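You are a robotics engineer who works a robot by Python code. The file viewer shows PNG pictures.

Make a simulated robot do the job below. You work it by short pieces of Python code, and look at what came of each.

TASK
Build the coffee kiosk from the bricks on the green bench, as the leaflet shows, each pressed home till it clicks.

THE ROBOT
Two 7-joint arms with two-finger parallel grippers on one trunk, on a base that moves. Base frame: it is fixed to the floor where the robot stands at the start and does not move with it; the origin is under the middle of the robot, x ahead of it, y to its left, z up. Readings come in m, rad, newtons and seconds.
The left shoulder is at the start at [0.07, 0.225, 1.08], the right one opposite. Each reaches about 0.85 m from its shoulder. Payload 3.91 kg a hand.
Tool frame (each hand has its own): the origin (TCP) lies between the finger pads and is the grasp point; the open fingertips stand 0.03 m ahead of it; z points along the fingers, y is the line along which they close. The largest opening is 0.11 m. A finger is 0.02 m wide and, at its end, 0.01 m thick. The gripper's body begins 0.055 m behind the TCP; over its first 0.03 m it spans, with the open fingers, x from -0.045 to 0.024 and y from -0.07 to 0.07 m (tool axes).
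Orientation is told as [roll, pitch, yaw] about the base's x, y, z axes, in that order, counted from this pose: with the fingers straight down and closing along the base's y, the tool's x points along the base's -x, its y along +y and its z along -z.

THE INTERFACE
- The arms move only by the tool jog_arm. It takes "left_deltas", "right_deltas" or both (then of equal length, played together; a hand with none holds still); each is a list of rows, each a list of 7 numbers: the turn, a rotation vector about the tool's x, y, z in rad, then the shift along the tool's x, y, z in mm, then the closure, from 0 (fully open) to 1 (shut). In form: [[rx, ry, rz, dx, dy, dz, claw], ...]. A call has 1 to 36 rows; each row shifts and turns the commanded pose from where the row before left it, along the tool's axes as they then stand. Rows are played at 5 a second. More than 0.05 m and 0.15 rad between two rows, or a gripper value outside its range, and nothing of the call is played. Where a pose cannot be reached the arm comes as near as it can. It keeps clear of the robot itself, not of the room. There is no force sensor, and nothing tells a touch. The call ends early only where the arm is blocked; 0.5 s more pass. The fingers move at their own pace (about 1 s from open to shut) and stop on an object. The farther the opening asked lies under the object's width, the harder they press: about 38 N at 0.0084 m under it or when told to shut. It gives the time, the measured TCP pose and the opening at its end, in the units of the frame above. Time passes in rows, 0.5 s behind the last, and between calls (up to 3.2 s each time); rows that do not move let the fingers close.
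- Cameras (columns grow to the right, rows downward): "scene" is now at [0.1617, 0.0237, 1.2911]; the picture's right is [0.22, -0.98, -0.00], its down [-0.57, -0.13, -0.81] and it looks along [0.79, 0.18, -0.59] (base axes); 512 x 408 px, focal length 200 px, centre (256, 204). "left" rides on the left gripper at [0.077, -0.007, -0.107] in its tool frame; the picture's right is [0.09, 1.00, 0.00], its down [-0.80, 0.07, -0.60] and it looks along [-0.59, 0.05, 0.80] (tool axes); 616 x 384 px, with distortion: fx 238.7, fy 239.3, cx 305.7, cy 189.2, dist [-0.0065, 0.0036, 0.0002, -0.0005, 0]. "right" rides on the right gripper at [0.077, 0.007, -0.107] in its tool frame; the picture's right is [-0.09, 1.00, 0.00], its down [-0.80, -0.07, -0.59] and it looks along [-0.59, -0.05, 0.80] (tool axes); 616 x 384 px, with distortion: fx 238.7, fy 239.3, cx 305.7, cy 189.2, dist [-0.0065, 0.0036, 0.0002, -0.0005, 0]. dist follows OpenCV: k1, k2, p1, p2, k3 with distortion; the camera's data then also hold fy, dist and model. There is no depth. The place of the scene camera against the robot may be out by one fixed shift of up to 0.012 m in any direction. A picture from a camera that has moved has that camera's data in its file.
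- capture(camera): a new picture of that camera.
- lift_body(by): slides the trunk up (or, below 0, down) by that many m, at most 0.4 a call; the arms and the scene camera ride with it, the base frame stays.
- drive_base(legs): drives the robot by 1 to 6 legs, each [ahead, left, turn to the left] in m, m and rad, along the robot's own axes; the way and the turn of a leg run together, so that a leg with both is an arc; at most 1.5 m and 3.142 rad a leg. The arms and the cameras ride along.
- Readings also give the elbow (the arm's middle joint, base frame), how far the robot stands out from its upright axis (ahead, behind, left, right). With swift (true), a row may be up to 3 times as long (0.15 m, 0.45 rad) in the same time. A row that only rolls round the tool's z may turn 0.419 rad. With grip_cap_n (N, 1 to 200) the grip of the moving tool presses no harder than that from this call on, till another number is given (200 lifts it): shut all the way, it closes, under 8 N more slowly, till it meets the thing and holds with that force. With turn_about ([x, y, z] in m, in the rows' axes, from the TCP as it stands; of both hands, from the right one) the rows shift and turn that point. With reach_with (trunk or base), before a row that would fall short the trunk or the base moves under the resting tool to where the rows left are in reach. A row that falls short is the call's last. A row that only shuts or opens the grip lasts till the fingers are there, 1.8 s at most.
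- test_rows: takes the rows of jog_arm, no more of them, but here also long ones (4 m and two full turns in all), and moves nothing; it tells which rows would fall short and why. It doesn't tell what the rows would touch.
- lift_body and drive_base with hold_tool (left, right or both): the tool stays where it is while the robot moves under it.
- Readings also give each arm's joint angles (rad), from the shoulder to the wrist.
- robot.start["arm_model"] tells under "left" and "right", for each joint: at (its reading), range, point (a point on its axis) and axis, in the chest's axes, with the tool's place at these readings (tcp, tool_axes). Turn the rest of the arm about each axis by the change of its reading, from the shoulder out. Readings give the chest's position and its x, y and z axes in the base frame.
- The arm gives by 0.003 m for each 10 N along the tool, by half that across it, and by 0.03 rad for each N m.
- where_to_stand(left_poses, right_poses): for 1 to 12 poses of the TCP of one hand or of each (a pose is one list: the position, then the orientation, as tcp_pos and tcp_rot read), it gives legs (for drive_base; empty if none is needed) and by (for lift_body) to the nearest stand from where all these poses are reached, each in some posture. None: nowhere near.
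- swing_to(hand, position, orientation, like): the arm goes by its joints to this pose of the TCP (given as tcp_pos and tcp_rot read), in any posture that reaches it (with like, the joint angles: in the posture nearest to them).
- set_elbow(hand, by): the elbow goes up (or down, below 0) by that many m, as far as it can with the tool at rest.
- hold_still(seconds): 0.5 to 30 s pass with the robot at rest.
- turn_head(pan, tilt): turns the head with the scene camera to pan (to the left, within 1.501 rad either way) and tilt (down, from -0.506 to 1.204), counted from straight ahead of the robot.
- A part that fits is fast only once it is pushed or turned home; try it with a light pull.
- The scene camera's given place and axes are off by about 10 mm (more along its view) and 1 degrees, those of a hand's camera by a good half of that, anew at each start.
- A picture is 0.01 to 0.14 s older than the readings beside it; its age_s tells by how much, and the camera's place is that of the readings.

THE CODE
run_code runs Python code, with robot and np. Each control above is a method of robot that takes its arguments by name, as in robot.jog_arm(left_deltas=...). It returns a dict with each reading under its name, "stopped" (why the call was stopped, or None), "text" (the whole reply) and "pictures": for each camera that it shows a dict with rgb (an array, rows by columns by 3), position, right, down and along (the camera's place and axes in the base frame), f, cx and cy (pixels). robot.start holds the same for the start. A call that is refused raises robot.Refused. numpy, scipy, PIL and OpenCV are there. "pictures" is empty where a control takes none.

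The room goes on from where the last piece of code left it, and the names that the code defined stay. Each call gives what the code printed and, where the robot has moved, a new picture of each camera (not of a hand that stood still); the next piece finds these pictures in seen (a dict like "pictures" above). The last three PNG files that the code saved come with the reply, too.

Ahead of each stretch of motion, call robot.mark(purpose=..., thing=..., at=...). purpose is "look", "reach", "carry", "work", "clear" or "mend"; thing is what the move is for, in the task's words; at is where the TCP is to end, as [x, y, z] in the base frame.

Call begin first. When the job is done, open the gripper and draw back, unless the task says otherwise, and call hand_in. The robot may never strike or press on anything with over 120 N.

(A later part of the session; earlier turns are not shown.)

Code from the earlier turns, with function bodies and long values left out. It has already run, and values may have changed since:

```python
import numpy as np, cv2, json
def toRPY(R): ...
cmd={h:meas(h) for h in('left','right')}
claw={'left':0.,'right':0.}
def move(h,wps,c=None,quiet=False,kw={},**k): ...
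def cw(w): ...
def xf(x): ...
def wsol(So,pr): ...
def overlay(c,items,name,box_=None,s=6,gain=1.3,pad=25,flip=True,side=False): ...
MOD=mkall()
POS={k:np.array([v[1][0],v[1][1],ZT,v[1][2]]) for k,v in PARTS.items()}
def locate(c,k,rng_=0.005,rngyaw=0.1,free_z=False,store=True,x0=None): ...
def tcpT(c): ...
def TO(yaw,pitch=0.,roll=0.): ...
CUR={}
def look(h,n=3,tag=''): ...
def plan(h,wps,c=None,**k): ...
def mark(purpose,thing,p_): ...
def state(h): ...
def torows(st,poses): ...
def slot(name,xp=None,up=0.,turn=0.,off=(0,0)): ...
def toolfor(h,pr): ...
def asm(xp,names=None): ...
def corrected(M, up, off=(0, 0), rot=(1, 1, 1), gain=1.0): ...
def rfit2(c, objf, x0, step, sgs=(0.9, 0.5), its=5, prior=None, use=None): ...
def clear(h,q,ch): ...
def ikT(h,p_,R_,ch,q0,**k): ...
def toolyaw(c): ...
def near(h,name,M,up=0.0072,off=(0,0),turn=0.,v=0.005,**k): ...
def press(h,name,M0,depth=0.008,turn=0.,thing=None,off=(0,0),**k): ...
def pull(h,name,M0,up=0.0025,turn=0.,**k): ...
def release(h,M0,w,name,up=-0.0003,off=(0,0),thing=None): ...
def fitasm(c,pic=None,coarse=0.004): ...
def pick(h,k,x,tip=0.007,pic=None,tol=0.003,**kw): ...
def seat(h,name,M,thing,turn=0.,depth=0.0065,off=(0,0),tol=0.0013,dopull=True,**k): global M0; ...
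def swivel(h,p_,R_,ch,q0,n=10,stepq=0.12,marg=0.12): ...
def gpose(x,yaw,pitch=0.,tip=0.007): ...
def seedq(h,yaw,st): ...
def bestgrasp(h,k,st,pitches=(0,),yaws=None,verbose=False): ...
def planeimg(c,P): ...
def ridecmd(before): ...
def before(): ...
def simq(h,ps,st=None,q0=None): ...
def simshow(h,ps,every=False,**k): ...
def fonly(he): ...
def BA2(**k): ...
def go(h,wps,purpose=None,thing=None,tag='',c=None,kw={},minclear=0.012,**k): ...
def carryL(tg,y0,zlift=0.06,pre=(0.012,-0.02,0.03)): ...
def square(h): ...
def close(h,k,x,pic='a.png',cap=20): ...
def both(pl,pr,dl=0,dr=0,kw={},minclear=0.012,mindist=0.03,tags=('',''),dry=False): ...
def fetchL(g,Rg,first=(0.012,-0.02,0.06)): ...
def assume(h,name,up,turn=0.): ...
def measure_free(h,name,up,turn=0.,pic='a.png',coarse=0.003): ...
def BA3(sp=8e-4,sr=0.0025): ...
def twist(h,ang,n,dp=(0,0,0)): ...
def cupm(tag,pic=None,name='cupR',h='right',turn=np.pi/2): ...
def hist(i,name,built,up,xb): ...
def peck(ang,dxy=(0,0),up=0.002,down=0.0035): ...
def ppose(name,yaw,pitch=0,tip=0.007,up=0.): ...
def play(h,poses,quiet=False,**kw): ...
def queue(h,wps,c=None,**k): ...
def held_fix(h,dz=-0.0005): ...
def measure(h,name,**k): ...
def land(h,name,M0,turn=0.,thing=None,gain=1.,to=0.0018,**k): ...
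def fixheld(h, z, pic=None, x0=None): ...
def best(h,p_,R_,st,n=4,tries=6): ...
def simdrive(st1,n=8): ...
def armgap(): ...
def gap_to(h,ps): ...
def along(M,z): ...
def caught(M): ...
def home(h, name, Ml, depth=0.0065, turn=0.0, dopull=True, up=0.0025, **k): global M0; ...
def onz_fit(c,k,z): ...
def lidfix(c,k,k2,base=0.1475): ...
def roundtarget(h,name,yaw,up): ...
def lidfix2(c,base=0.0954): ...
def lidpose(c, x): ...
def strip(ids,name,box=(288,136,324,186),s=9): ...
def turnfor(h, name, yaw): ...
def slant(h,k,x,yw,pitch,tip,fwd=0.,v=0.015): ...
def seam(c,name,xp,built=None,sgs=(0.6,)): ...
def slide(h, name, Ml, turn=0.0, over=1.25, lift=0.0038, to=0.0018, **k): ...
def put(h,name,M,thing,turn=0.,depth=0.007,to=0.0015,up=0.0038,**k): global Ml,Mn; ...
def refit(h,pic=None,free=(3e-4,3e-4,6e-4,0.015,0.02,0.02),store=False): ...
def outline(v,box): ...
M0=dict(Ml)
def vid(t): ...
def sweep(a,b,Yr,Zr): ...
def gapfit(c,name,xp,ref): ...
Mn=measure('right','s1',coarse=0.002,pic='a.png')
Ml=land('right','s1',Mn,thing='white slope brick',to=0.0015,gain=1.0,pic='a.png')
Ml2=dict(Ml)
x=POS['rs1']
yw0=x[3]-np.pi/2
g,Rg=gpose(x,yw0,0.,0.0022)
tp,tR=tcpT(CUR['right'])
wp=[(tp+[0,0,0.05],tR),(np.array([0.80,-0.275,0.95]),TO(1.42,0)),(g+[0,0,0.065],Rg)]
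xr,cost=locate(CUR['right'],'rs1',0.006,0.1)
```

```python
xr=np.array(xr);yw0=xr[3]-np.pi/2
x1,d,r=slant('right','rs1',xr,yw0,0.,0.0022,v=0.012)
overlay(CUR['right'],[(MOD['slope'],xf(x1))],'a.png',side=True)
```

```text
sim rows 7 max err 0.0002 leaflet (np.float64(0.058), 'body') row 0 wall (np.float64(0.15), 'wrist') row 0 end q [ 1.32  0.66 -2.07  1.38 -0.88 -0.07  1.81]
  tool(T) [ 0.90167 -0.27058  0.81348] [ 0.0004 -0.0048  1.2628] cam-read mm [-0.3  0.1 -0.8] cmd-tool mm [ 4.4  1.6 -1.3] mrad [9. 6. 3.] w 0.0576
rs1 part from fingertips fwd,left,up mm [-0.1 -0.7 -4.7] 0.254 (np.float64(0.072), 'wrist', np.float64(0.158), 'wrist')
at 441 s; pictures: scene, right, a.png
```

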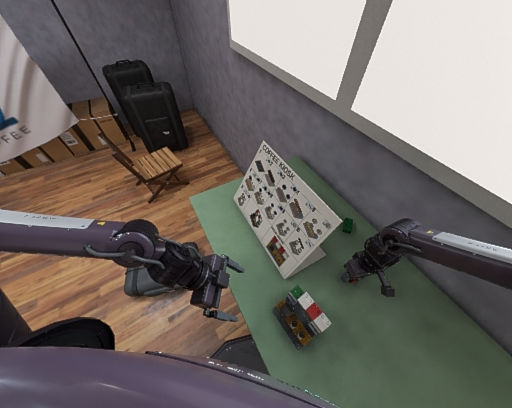

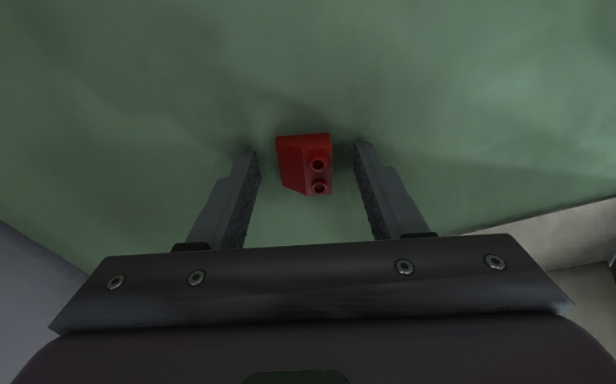

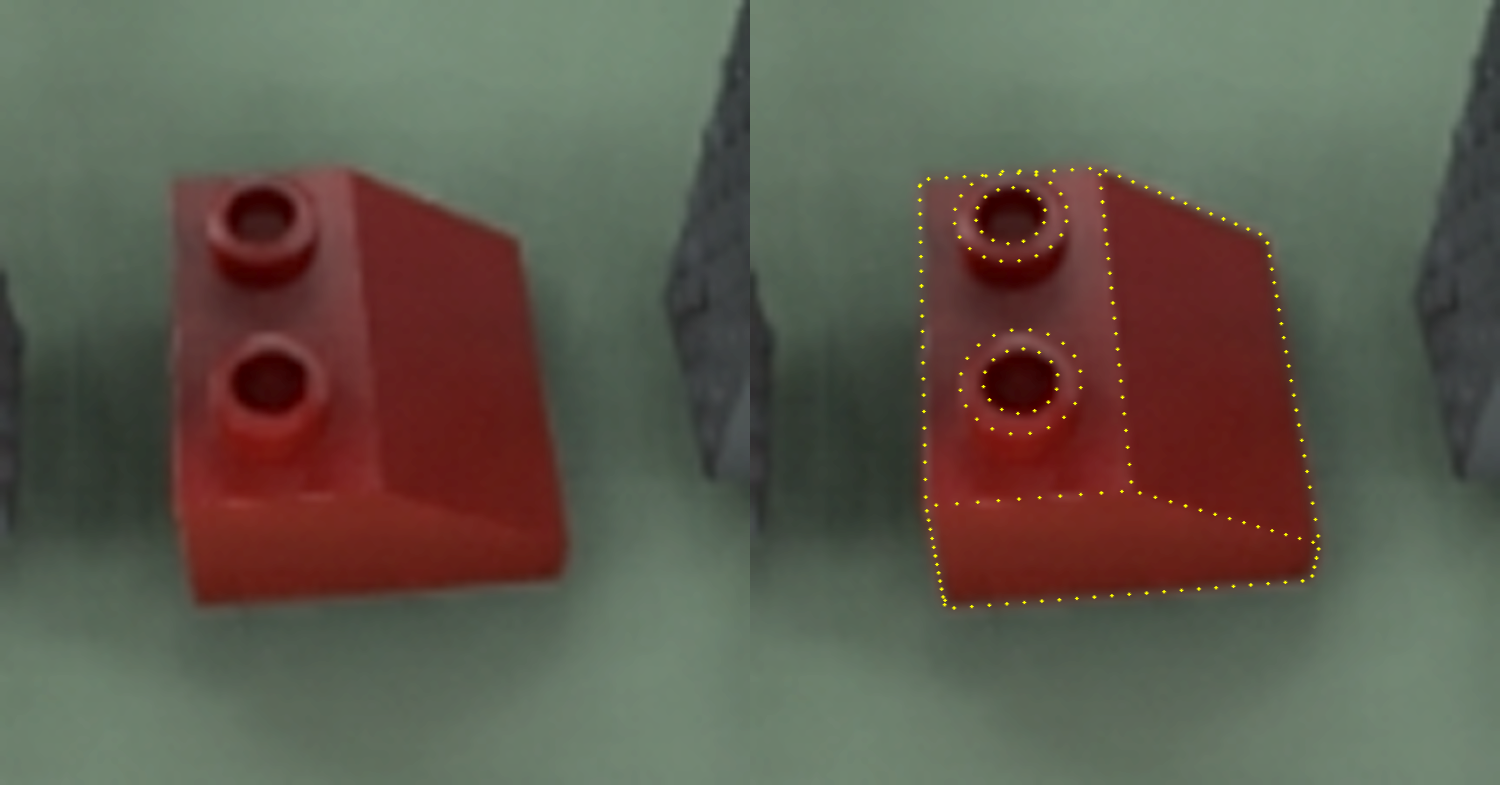

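```python
r=play('right',[(cmd['right'][0]+[0,0,-0.0022],cmd['right'][1],claw['right'])],quiet=True)
x1=close('right','rs1',x1,pic='a.png')
hv=toolfor('right',slot('s0',up=0.033,off=(0,0.003)));print(hv[0],toRPY(hv[1]))
tp,tR=tcpT(CUR['right'])
wp=[(tp+[0,0,0.04],tR),(np.array([0.86,-0.30,0.91]),TO(2.0,0)),(np.array([0.78,-0.31,0.95]),TO(3.1,0)),(np.array([0.71,-0.275,0.955]),TO(4.1,0)),(hv[0]+[0.004,-0.01,0.012],TO(4.7,0)),hv]
ps=plan('right',wp,v=0.04,w=0.135,blend=0.03);o=simshow('right',ps,every=True);gap_to('right',ps);print(robot.test_rows(right_deltas=torows(cmd['right'],ps)[:36])['text'])
```

```text
rs1 closed: w 0.031 t 443.3 in tool mm [-0.8  0.1 32.8] rot [ 0.002 -0.001 -1.575] cost 0.269
[ 0.67779 -0.22232  0.93447] [ 0.       0.00166 -1.48432]
sim rows 29 max err 0.0001 leaflet (np.float64(0.052), 'cam') row 20 wall (np.float64(0.151), 'wrist') row 0 end q [ 1.77  0.23 -2.26  1.99 -0.89 -0.07 -0.8 ]
[ 1.35  0.68 -2.06  1.42 -0.91 -0.07  1.82] 0.0 0.069 body 0.151 wrist
[ 1.41  0.72 -2.06  1.51 -0.95 -0.08  1.79] 0.0 0.061 body 0.155 wrist
[ 1.45  0.75 -2.08  1.58 -0.96 -0.09  1.69] 0.0 0.065 body 0.161 wrist
[ 1.49  0.77 -2.11  1.64 -0.97 -0.09  1.59] 0.0 0.078 body 0.168 wrist
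[ 1.53  0.79 -2.12  1.7  -0.98 -0.1   1.49] 0.0 0.084 wrist 0.176 wrist
[ 1.57  0.81 -2.14  1.76 -0.99 -0.1   1.38] 0.0 0.09 j7 0.183 wrist
[ 1.6   0.83 -2.16  1.82 -1.   -0.11  1.28] 0.0 0.088 body 0.184 upper
[ 1.63  0.83 -2.17  1.86 -1.   -0.11  1.18] 0.0 0.077 body 0.184 upper
[ 1.65  0.83 -2.19  1.9  -1.01 -0.12  1.08] 0.0 0.064 body 0.184 upper
[ 1.67  0.83 -2.2   1.94 -1.01 -0.12  0.98] 0.0 0.058 body 0.184 upper
[ 1.69  0.82 -2.21  1.97 -1.01 -0.13  0.89] 0.0 0.057 body 0.184 upper
[ 1.71  0.82 -2.22  2.01 -1.01 -0.13  0.79] 0.0 0.058 body 0.185 upper
[ 1.73  0.81 -2.23  2.04 -1.01 -0.14  0.69] 0.0 0.064 body 0.185 upper
[ 1.75  0.8  -2.24  2.08 -1.02 -0.14  0.6 ] 0.0 0.072 body 0.185 upper
[ 1.77  0.78 -2.25  2.11 -1.02 -0.15  0.5 ] 0.0 0.074 body 0.186 upper
[ 1.78  0.76 -2.25  2.13 -1.01 -0.15  0.41] 0.0 0.072 body 0.187 upper
[ 1.78  0.72 -2.25  2.14 -1.01 -0.15  0.32] 0.0 0.073 body 0.188 upper
[ 1.78  0.68 -2.25  2.14 -1.   -0.15  0.23] 0.0 0.077 cam 0.189 upper
[ 1.79  0.64 -2.25  2.15 -1.   -0.14  0.13] 0.0 0.064 cam 0.191 upper
[ 1.79  0.6  -2.25  2.15 -0.99 -0.14  0.04] 0.0 0.055 cam 0.194 upper
[ 1.79  0.56 -2.25  2.15 -0.98 -0.14 -0.05] 0.0 0.052 cam 0.196 upper
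[ 1.8   0.52 -2.25  2.16 -0.98 -0.13 -0.14] 0.0 0.054 cam 0.2 upper
[ 1.8   0.48 -2.24  2.15 -0.97 -0.13 -0.24] 0.0 0.06 cam 0.204 upper
[ 1.8   0.43 -2.24  2.13 -0.96 -0.12 -0.35] 0.0 0.067 cam 0.209 upper
[ 1.8   0.39 -2.24  2.1  -0.95 -0.1  -0.45] 0.0 0.077 cam 0.215 upper
[ 1.8   0.34 -2.24  2.08 -0.93 -0.09 -0.57] 0.0 0.081 body 0.221 upper
[ 1.79  0.29 -2.24  2.05 -0.92 -0.08 -0.68] 0.0 0.069 body 0.228 upper
[ 1.78  0.25 -2.25  2.01 -0.9  -0.07 -0.76] 0.0 0.061 body 0.234 upper
[ 1.77  0.23 -2.26  1.99 -0.89 -0.07 -0.8 ] 0.0001 0.057 body 0.236 upper
arm to arm 0.1
every row is in reach
at 443 s; pictures: scene, right, a.png
```

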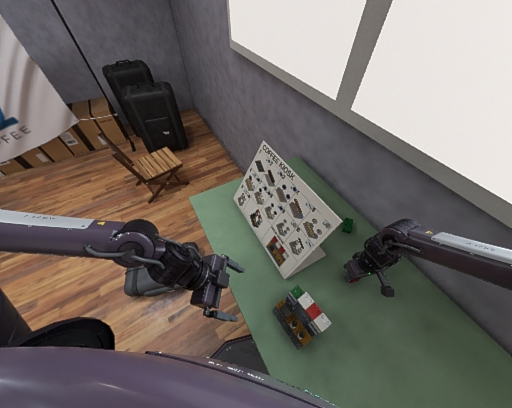

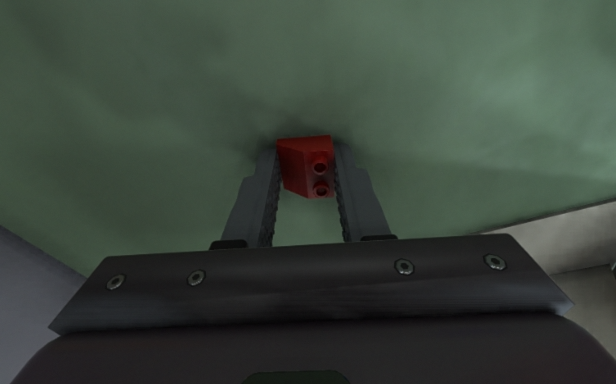

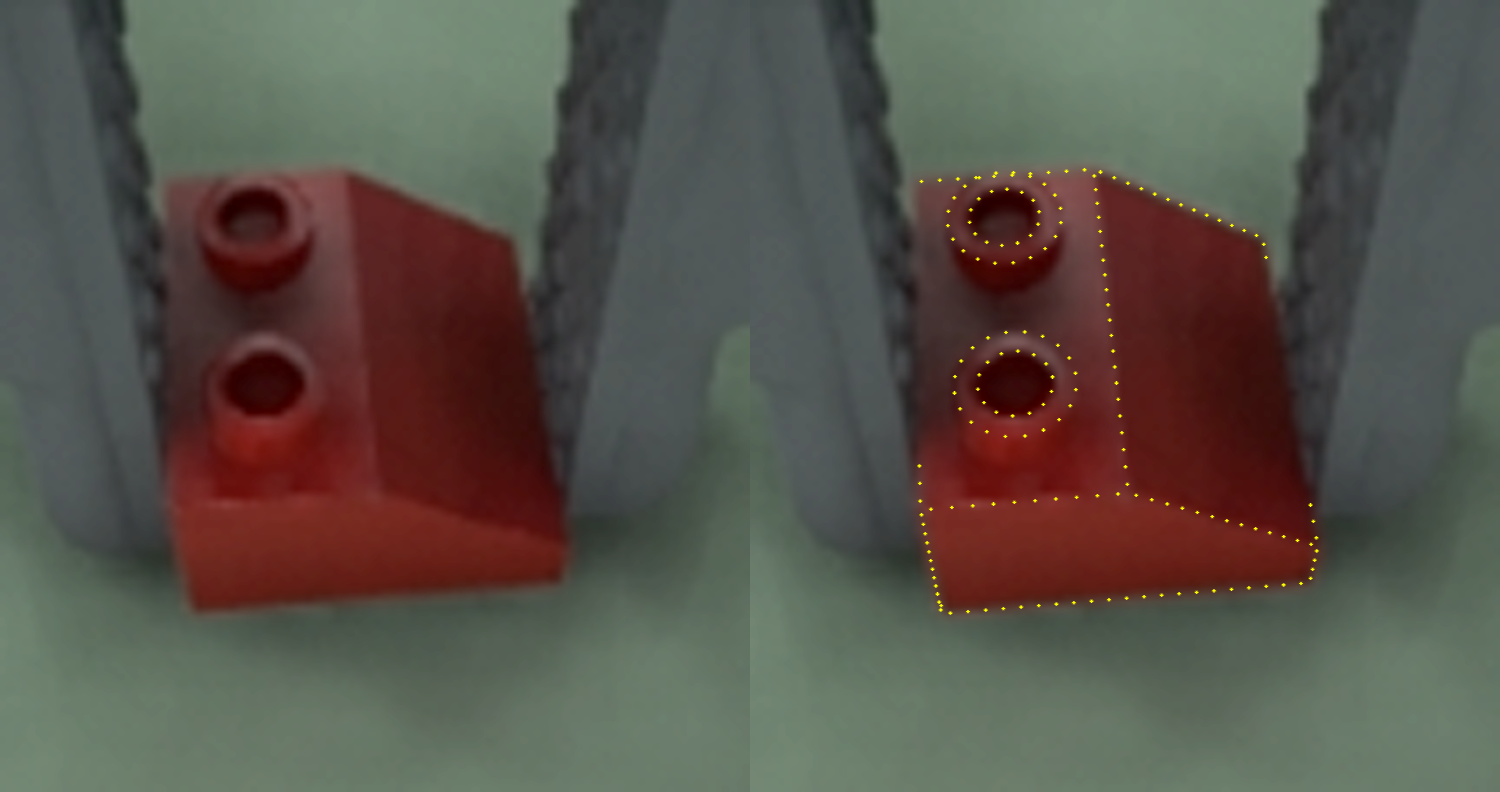

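```python
go('right',wp,'carry','red slope brick',tag='hover s0',kw=dict(grip_cap_n=200),v=0.04,w=0.135,blend=0.03)
refit('right');M=measure('right','s0',coarse=0.007,pic='a.png')
```

```text
sim rows 29 max err 0.0001 leaflet (np.float64(0.052), 'cam') row 20 wall (np.float64(0.151), 'wrist') row 0 end q [ 1.77  0.23 -2.26  1.99 -0.89 -0.07 -0.8 ]
hover s0 rows 29 t 449.4 q [ 1.72  0.26 -2.19  1.99 -0.97 -0.1  -0.8 ] clear 0.064 body 0.232 upper
  tool(T) [ 0.67779 -0.22197  0.93356] [-0.0019  0.0032 -1.4876] cam-read mm [ 1.7 -0.7 -0.8] cmd-tool mm [5.1 2.1 0.6] mrad [14.  2.  7.] w 0.0307
held moved mm [-0.08 -0.08  0.23] mrad z,x,y [-1. -6.  5.] 0.494
s0 err mm [-0.4   3.55 32.26] mrad [ 1.  4. -9.] cost 0.234 | plate [ 0.6513 -0.2765  0.7789  0.0927  0.0009 -0.0023] | held [-0.5 -0.1 32.7] d [ 0.3 -0.2 -0.1 -0.1 -0.3  0.5]
at 449 s; pictures: scene, right, a.png
```

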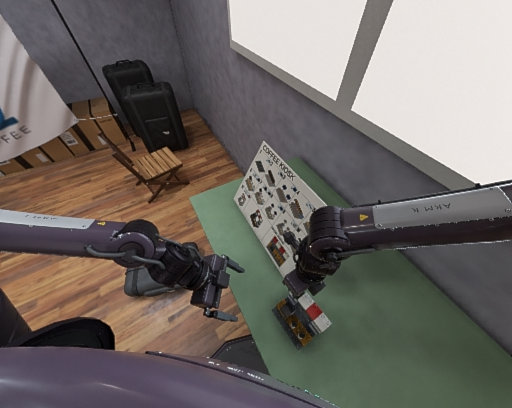

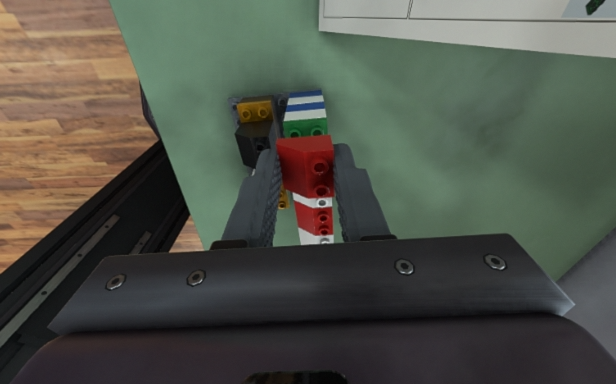

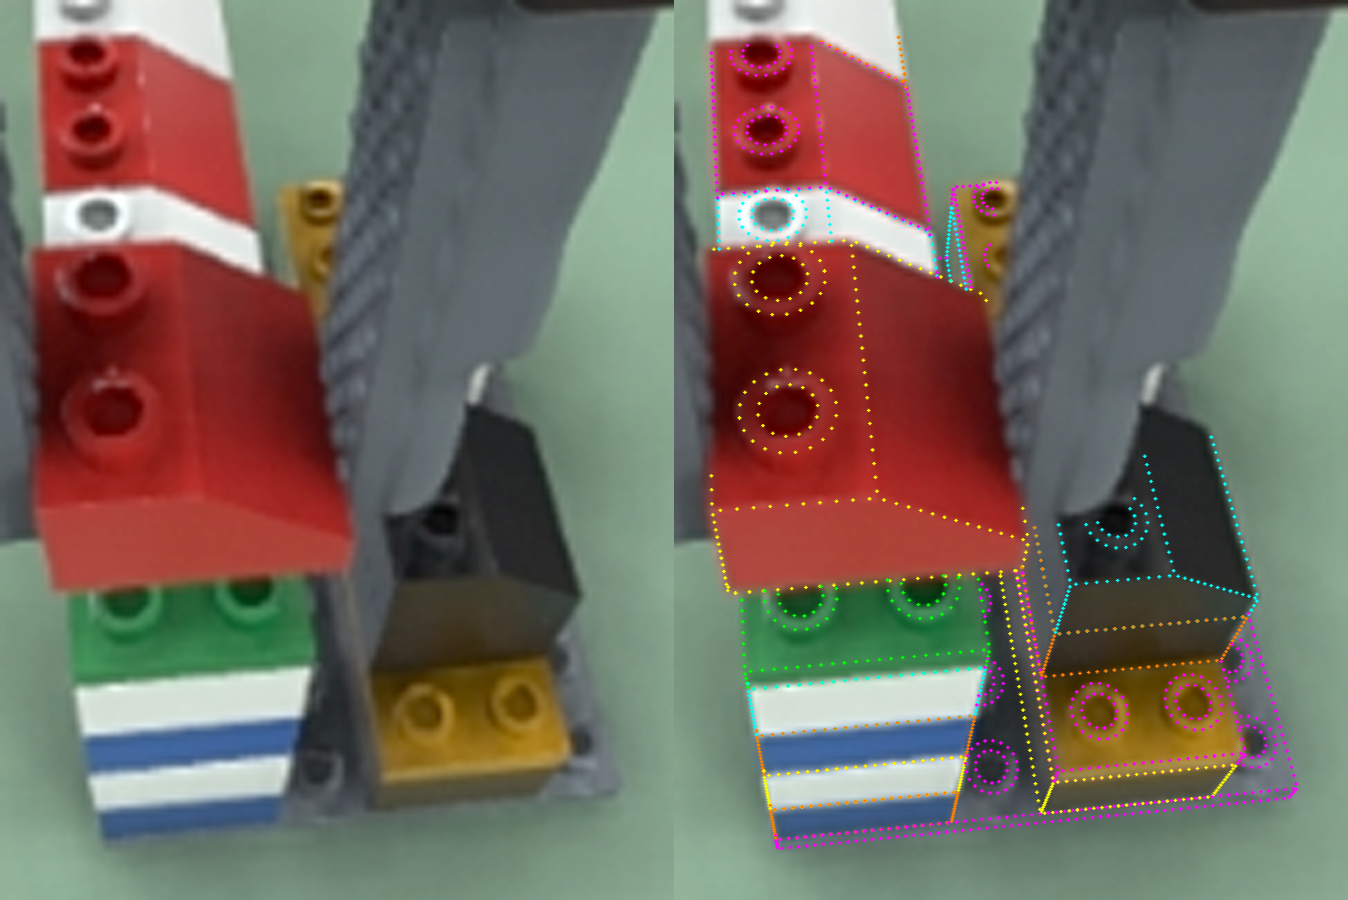

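```python
a1=corrected(M,0.019,off=(0,0.0026),rot=(0.5,0.5,1));a2=corrected(M,0.0075,off=(0,0.0014),rot=(0.5,0.5,1))
r=move('right',[a1,a2],v=0.007,blend=0.003,quiet=True);look('right',tag='near s0');Mn=measure('right','s0',coarse=0.002,pic='a.png');print(Mn['e'])
```

```text
s0 err mm [0.09 1.83 6.08] mrad [ 0.  5. -2.] cost 0.253 | plate [ 0.6501 -0.2771  0.7792  0.0901  0.0011 -0.0018] | held [-1.  -0.  33.3] d [-0.5  0.   0.6  1.6 -0.6  0.8]
[0.0001  0.00208 0.00653]
at 451 s; pictures: scene, right, a.png
```

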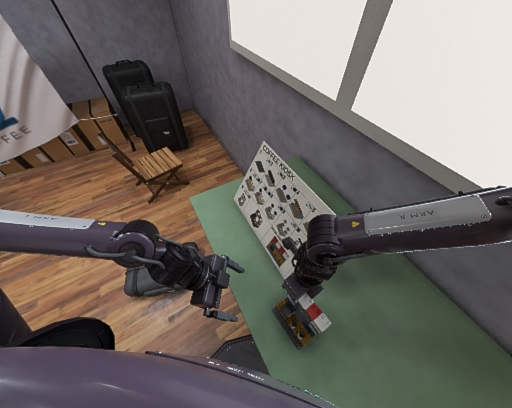

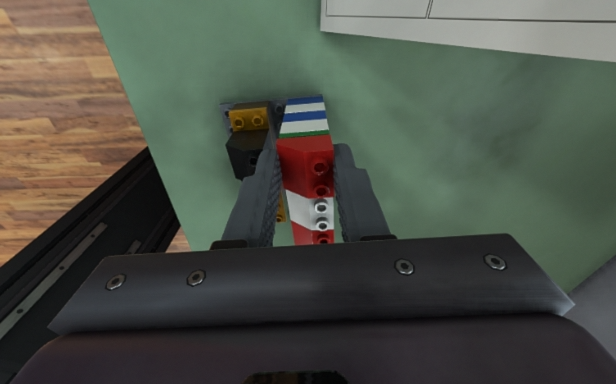

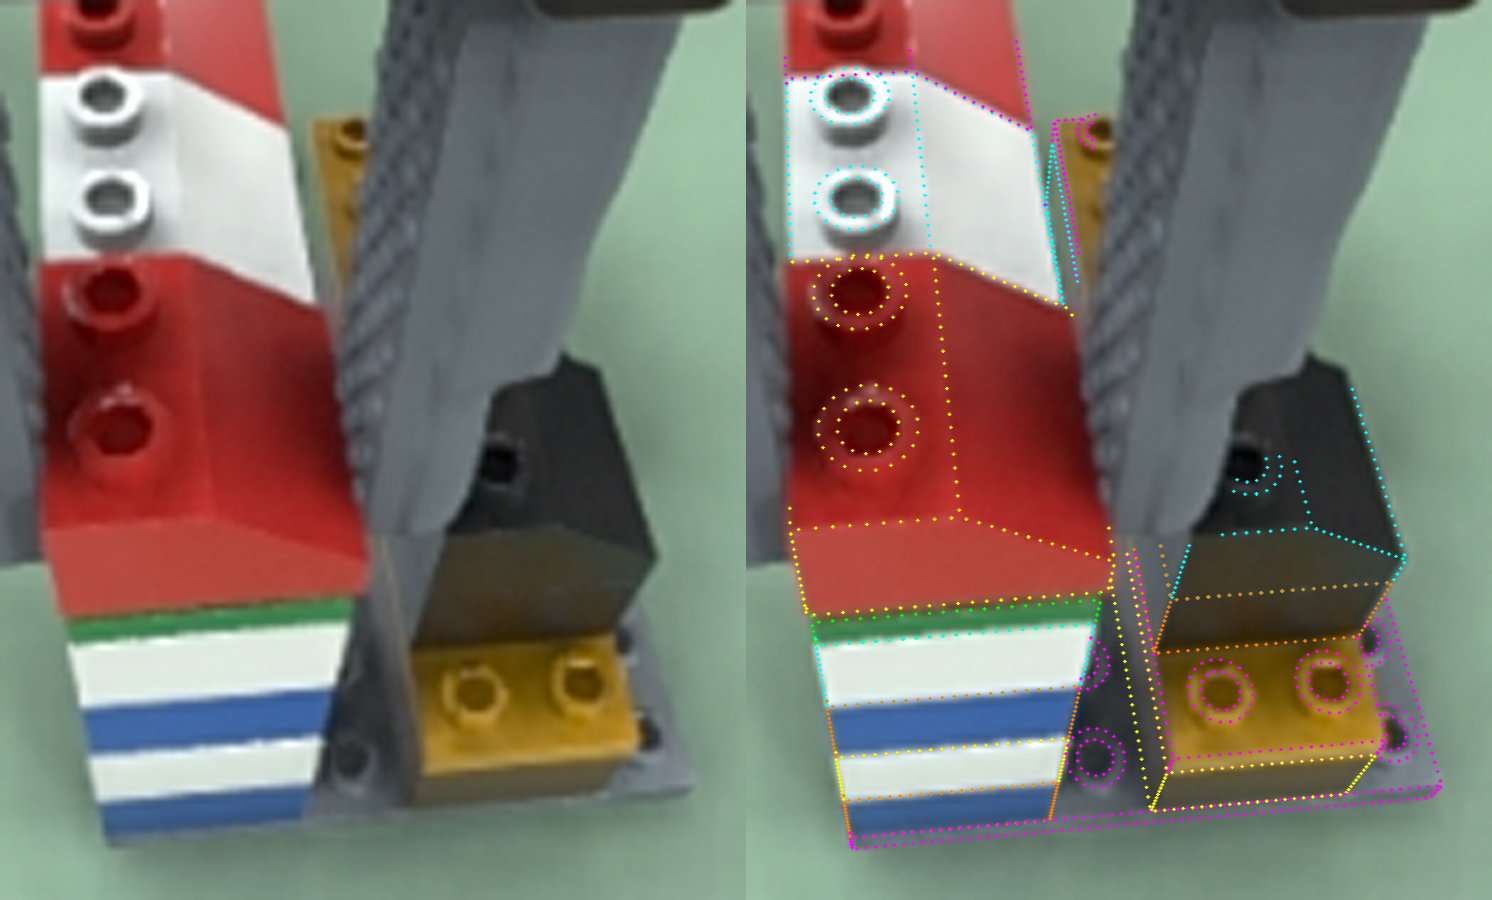

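```python
Ml=land('right','s0',Mn,thing='red slope brick',to=0.0015,gain=1.0,pic='a.png')
print(Ml['e'],caught(Ml))
```

```text
s0 err mm [-0.34  0.23  2.42] mrad [-5. -4.  6.] cost 0.248 | plate [ 0.6513 -0.2765  0.7788  0.0894  0.0029 -0.0019] | held [-1.2  0.  33.4] d [-0.1  0.   0.1  0.7 -0.5 -0.2]
  as if on the lead-in: off [-0.33  0.62] shift 0.23
[-0.00034  0.00048  0.00287] False
at 452 s; pictures: scene, right, a.png
```

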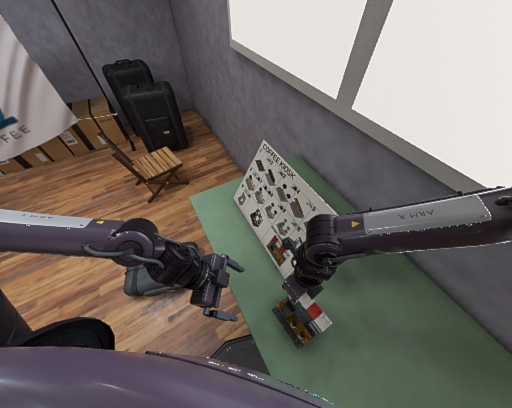

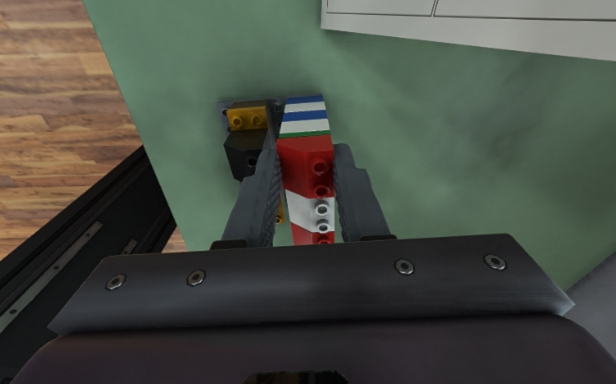

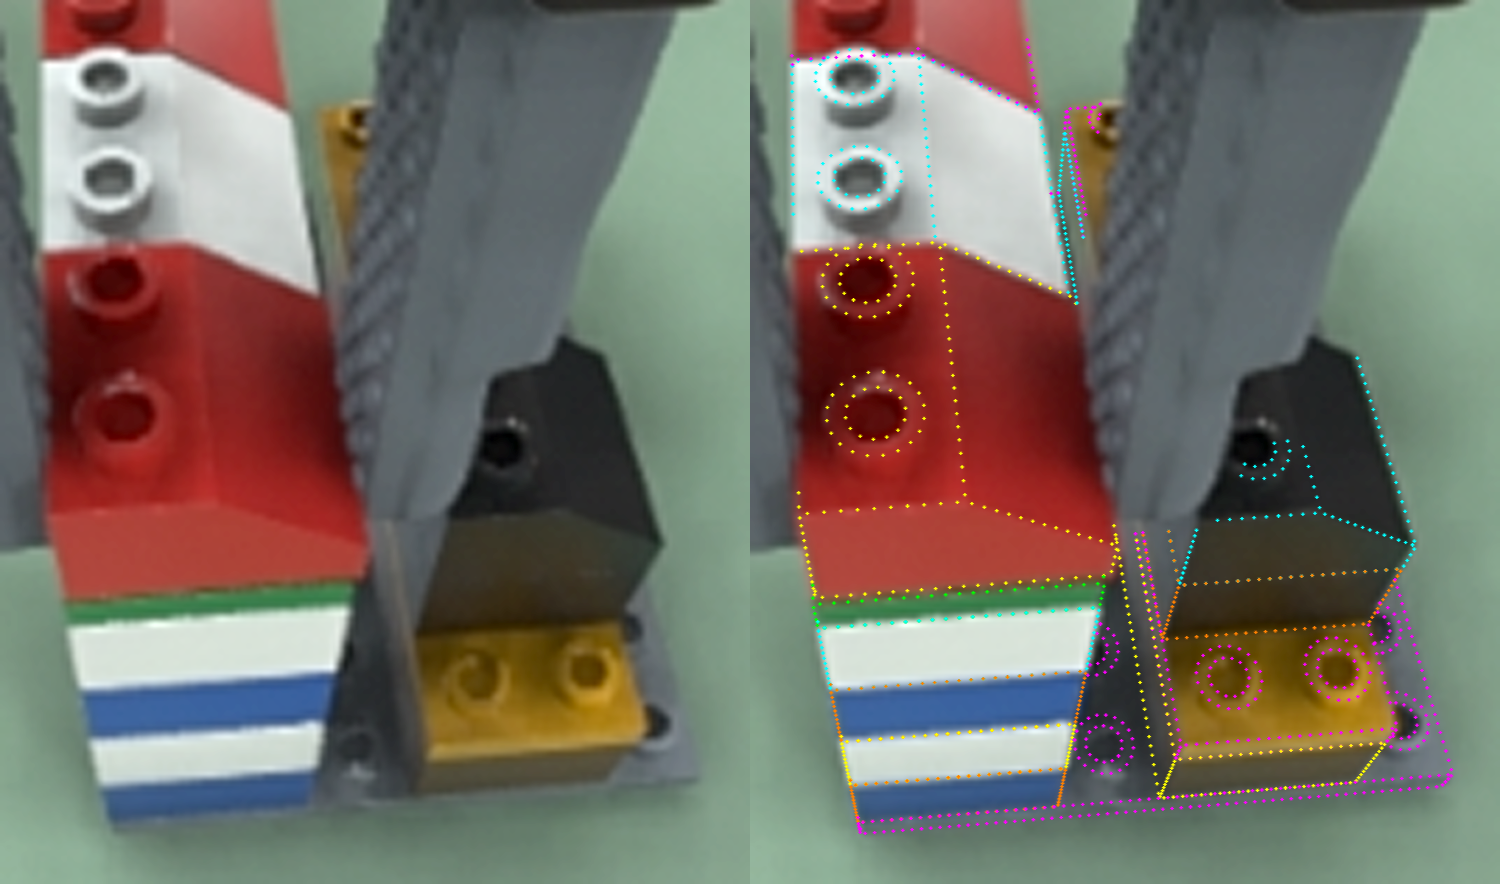

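```python
cl=look('left',tag='side s0')
from PIL import Image
print(cl.keys())
xa=fitasm(cl,coarse=0.006)
def objs(x,c=None): return asm(x[:6])+[(MOD['slope'],slot('s0',x[:6],up=x[6]),8)]
x,cost,sd=rfit2(cl,objs,np.r_[xa,0.0035],[3e-4,3e-4,5e-4,0.006,0.008,0.008,4e-4],sgs=(0.9,0.5),its=6);print(x,cost)
ob=objs(x);overlay(cl,[(mm,pr,[s_ for j,(m2,p2,_) in enumerate(ob) if j!=i for s_ in wsol(m2['So'][:1],p2)]) for i,(mm,pr,g) in enumerate(ob)],'a.png',side=True,pad=8)
```

```text
dict_keys(['position', 'right', 'down', 'along', 'f', 'cx', 'cy', 'fy', 'dist', 'model', 'age_s', 'rgb', 'tp', 'tR', 'h', 'w', 'tag', 'id', 'stand', 'raw', 'cmd'])
assembly [ 0.652  -0.2742  0.7799  0.089  -0.0003 -0.0007] 0.355
[ 0.65219 -0.27422  0.77992  0.08883 -0.00084 -0.00462  0.00314] 0.347
at 452 s; pictures: a.png
```

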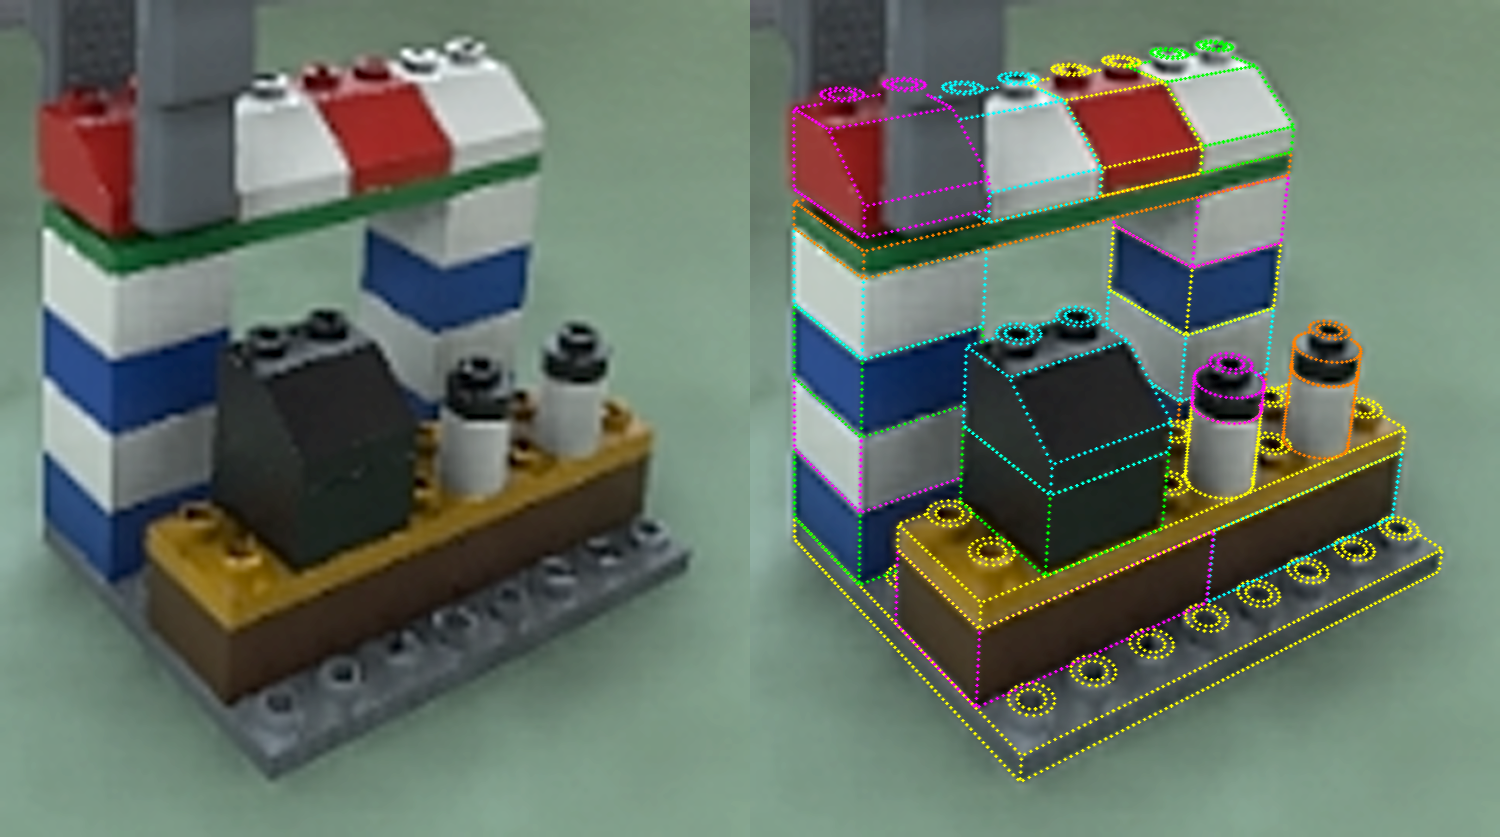

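```python
try:
    M=home('right','s0',Ml,depth=0.008,up=0.0035)
except RuntimeError as e: print('ERR',e)
state('right')
cl=look('left',tag='side s0 b');xa=fitasm(cl,coarse=0.004)
x,cost,sd=rfit2(cl,objs,np.r_[xa,0.001],[3e-4,3e-4,5e-4,0.006,0.008,0.008,4e-4],sgs=(0.9,0.5),its=6);print(x,cost)
ob=objs(x);overlay(cl,[(mm,pr,[s_ for j,(m2,p2,_) in enumerate(ob) if j!=i for s_ in wsol(m2['So'][:1],p2)]) for i,(mm,pr,g) in enumerate(ob)],'c.png',side=True,pad=8)
```

```text
s0 err mm [-0.33  0.24  2.42] mrad [-6. -5.  6.] cost 0.248 | plate [ 0.6512 -0.2764  0.7786  0.0896  0.0029 -0.0022] | held [-1.2  0.  33.4] d [-0.   0.  -0.   0.3 -0.4 -0.4]
  dropped mm -0.0 off [-0.45 -1.15]
ERR not home
  tool(T) [ 0.67793 -0.22458  0.90417] [ 0.0051 -0.0025 -1.4725] cam-read mm [ 1.8 -1.5 -2.3] cmd-tool mm [  5.6   0.3 -10. ] mrad [18.  6.  4.] w 0.0307
assembly [ 0.6527 -0.2764  0.7793  0.087  -0.0002 -0.0007] 0.348
[ 0.65308 -0.27652  0.77923  0.08712 -0.00077 -0.00502  0.00273] 0.341
at 453 s; pictures: scene, a.png, c.png
```

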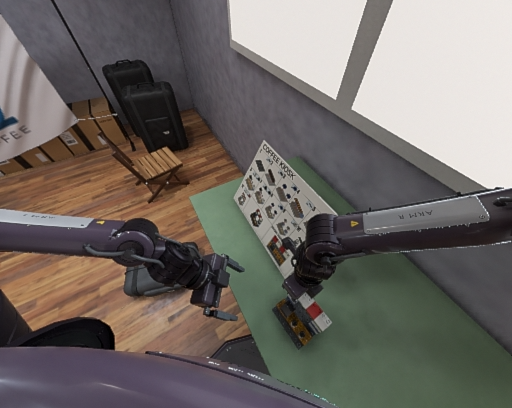

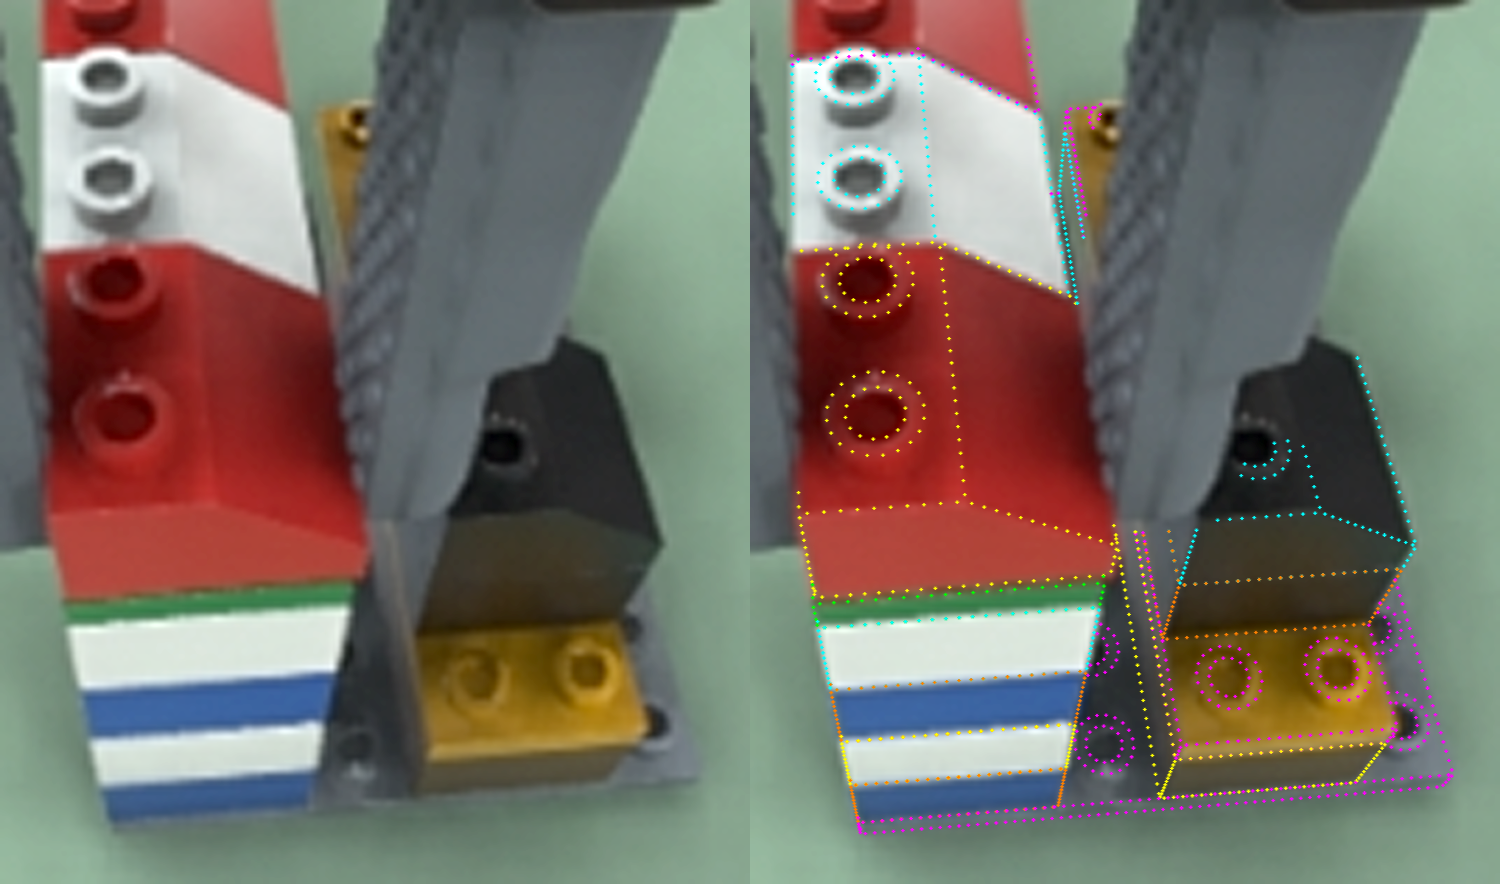

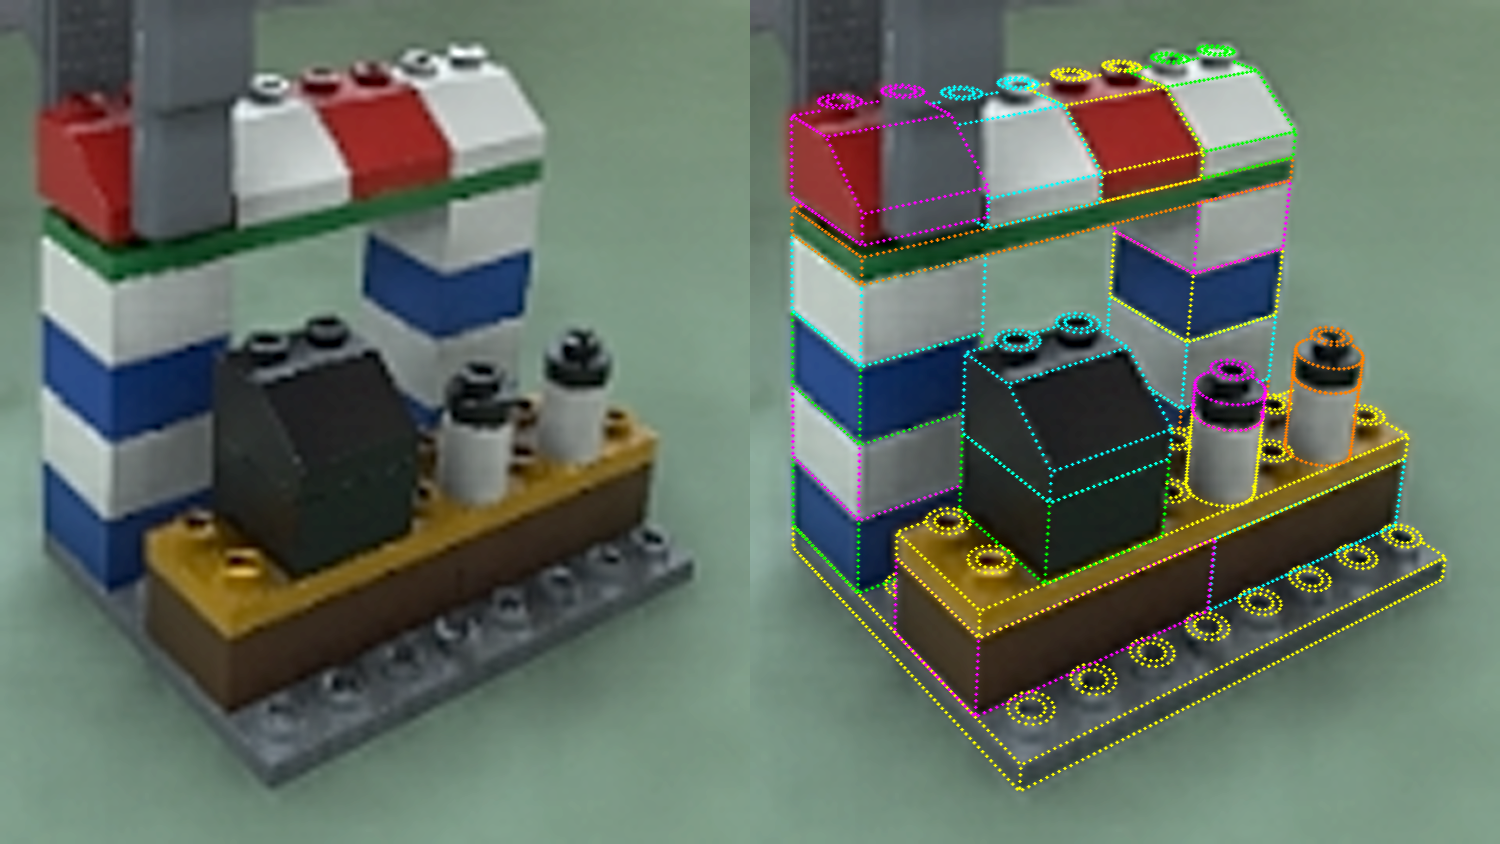

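```python
mark('mend','red slope brick',toolfor('right',slot('s0'))[0])
print(along(Ml,0.0044))
Ms=slide('right','s0',Ml,over=1.2,lift=0.0042);print(Ms['e'],Ms['to'],caught(Ms));state('right')
cl=look('left',tag='side s0 c');xa=fitasm(cl,coarse=0.004)
x,cost,sd=rfit2(cl,objs,np.r_[xa,0.003],[3e-4,3e-4,5e-4,0.006,0.008,0.008,4e-4],sgs=(0.9,0.5),its=6);print(x,cost)
ob=objs(x);overlay(cl,[(mm,pr,[s_ for j,(m2,p2,_) in enumerate(ob) if j!=i for s_ in wsol(m2['So'][:1],p2)]) for i,(mm,pr,g) in enumerate(ob)],'c.png',side=True,pad=8)
```

```text
(array([-0.00028,  0.00136,  0.0044 ]), np.float64(0.0015320423514149158))
s0 err mm [0.05 0.07 3.15] mrad [-1. -9.  2.] cost 0.249 | plate [ 0.6512 -0.2782  0.7798  0.0849  0.002  -0.0027] | held [-0.6  0.  32.6] d [ 0.6 -0.  -0.8 -1.5 -0.4  0.5]
  as if on the lead-in: off [0.02 0.04] shift -0.5
[0.00004 0.00032 0.0036 ] 0.00026795764858508417 True
  tool(T) [ 0.67844 -0.22728  0.90536] [ 0.0099  0.001  -1.4828] cam-read mm [ 1.7 -1.7  0.2] cmd-tool mm [ 5.6  1.4 -2.7] mrad [14. 10.  8.] w 0.0307
assembly [ 0.6518 -0.2762  0.7807  0.086  -0.0008 -0.0005] 0.333
[ 0.65195 -0.27624  0.78067  0.08686 -0.00014 -0.00406  0.00297] 0.327
at 454 s; pictures: scene, a.png, c.png
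```

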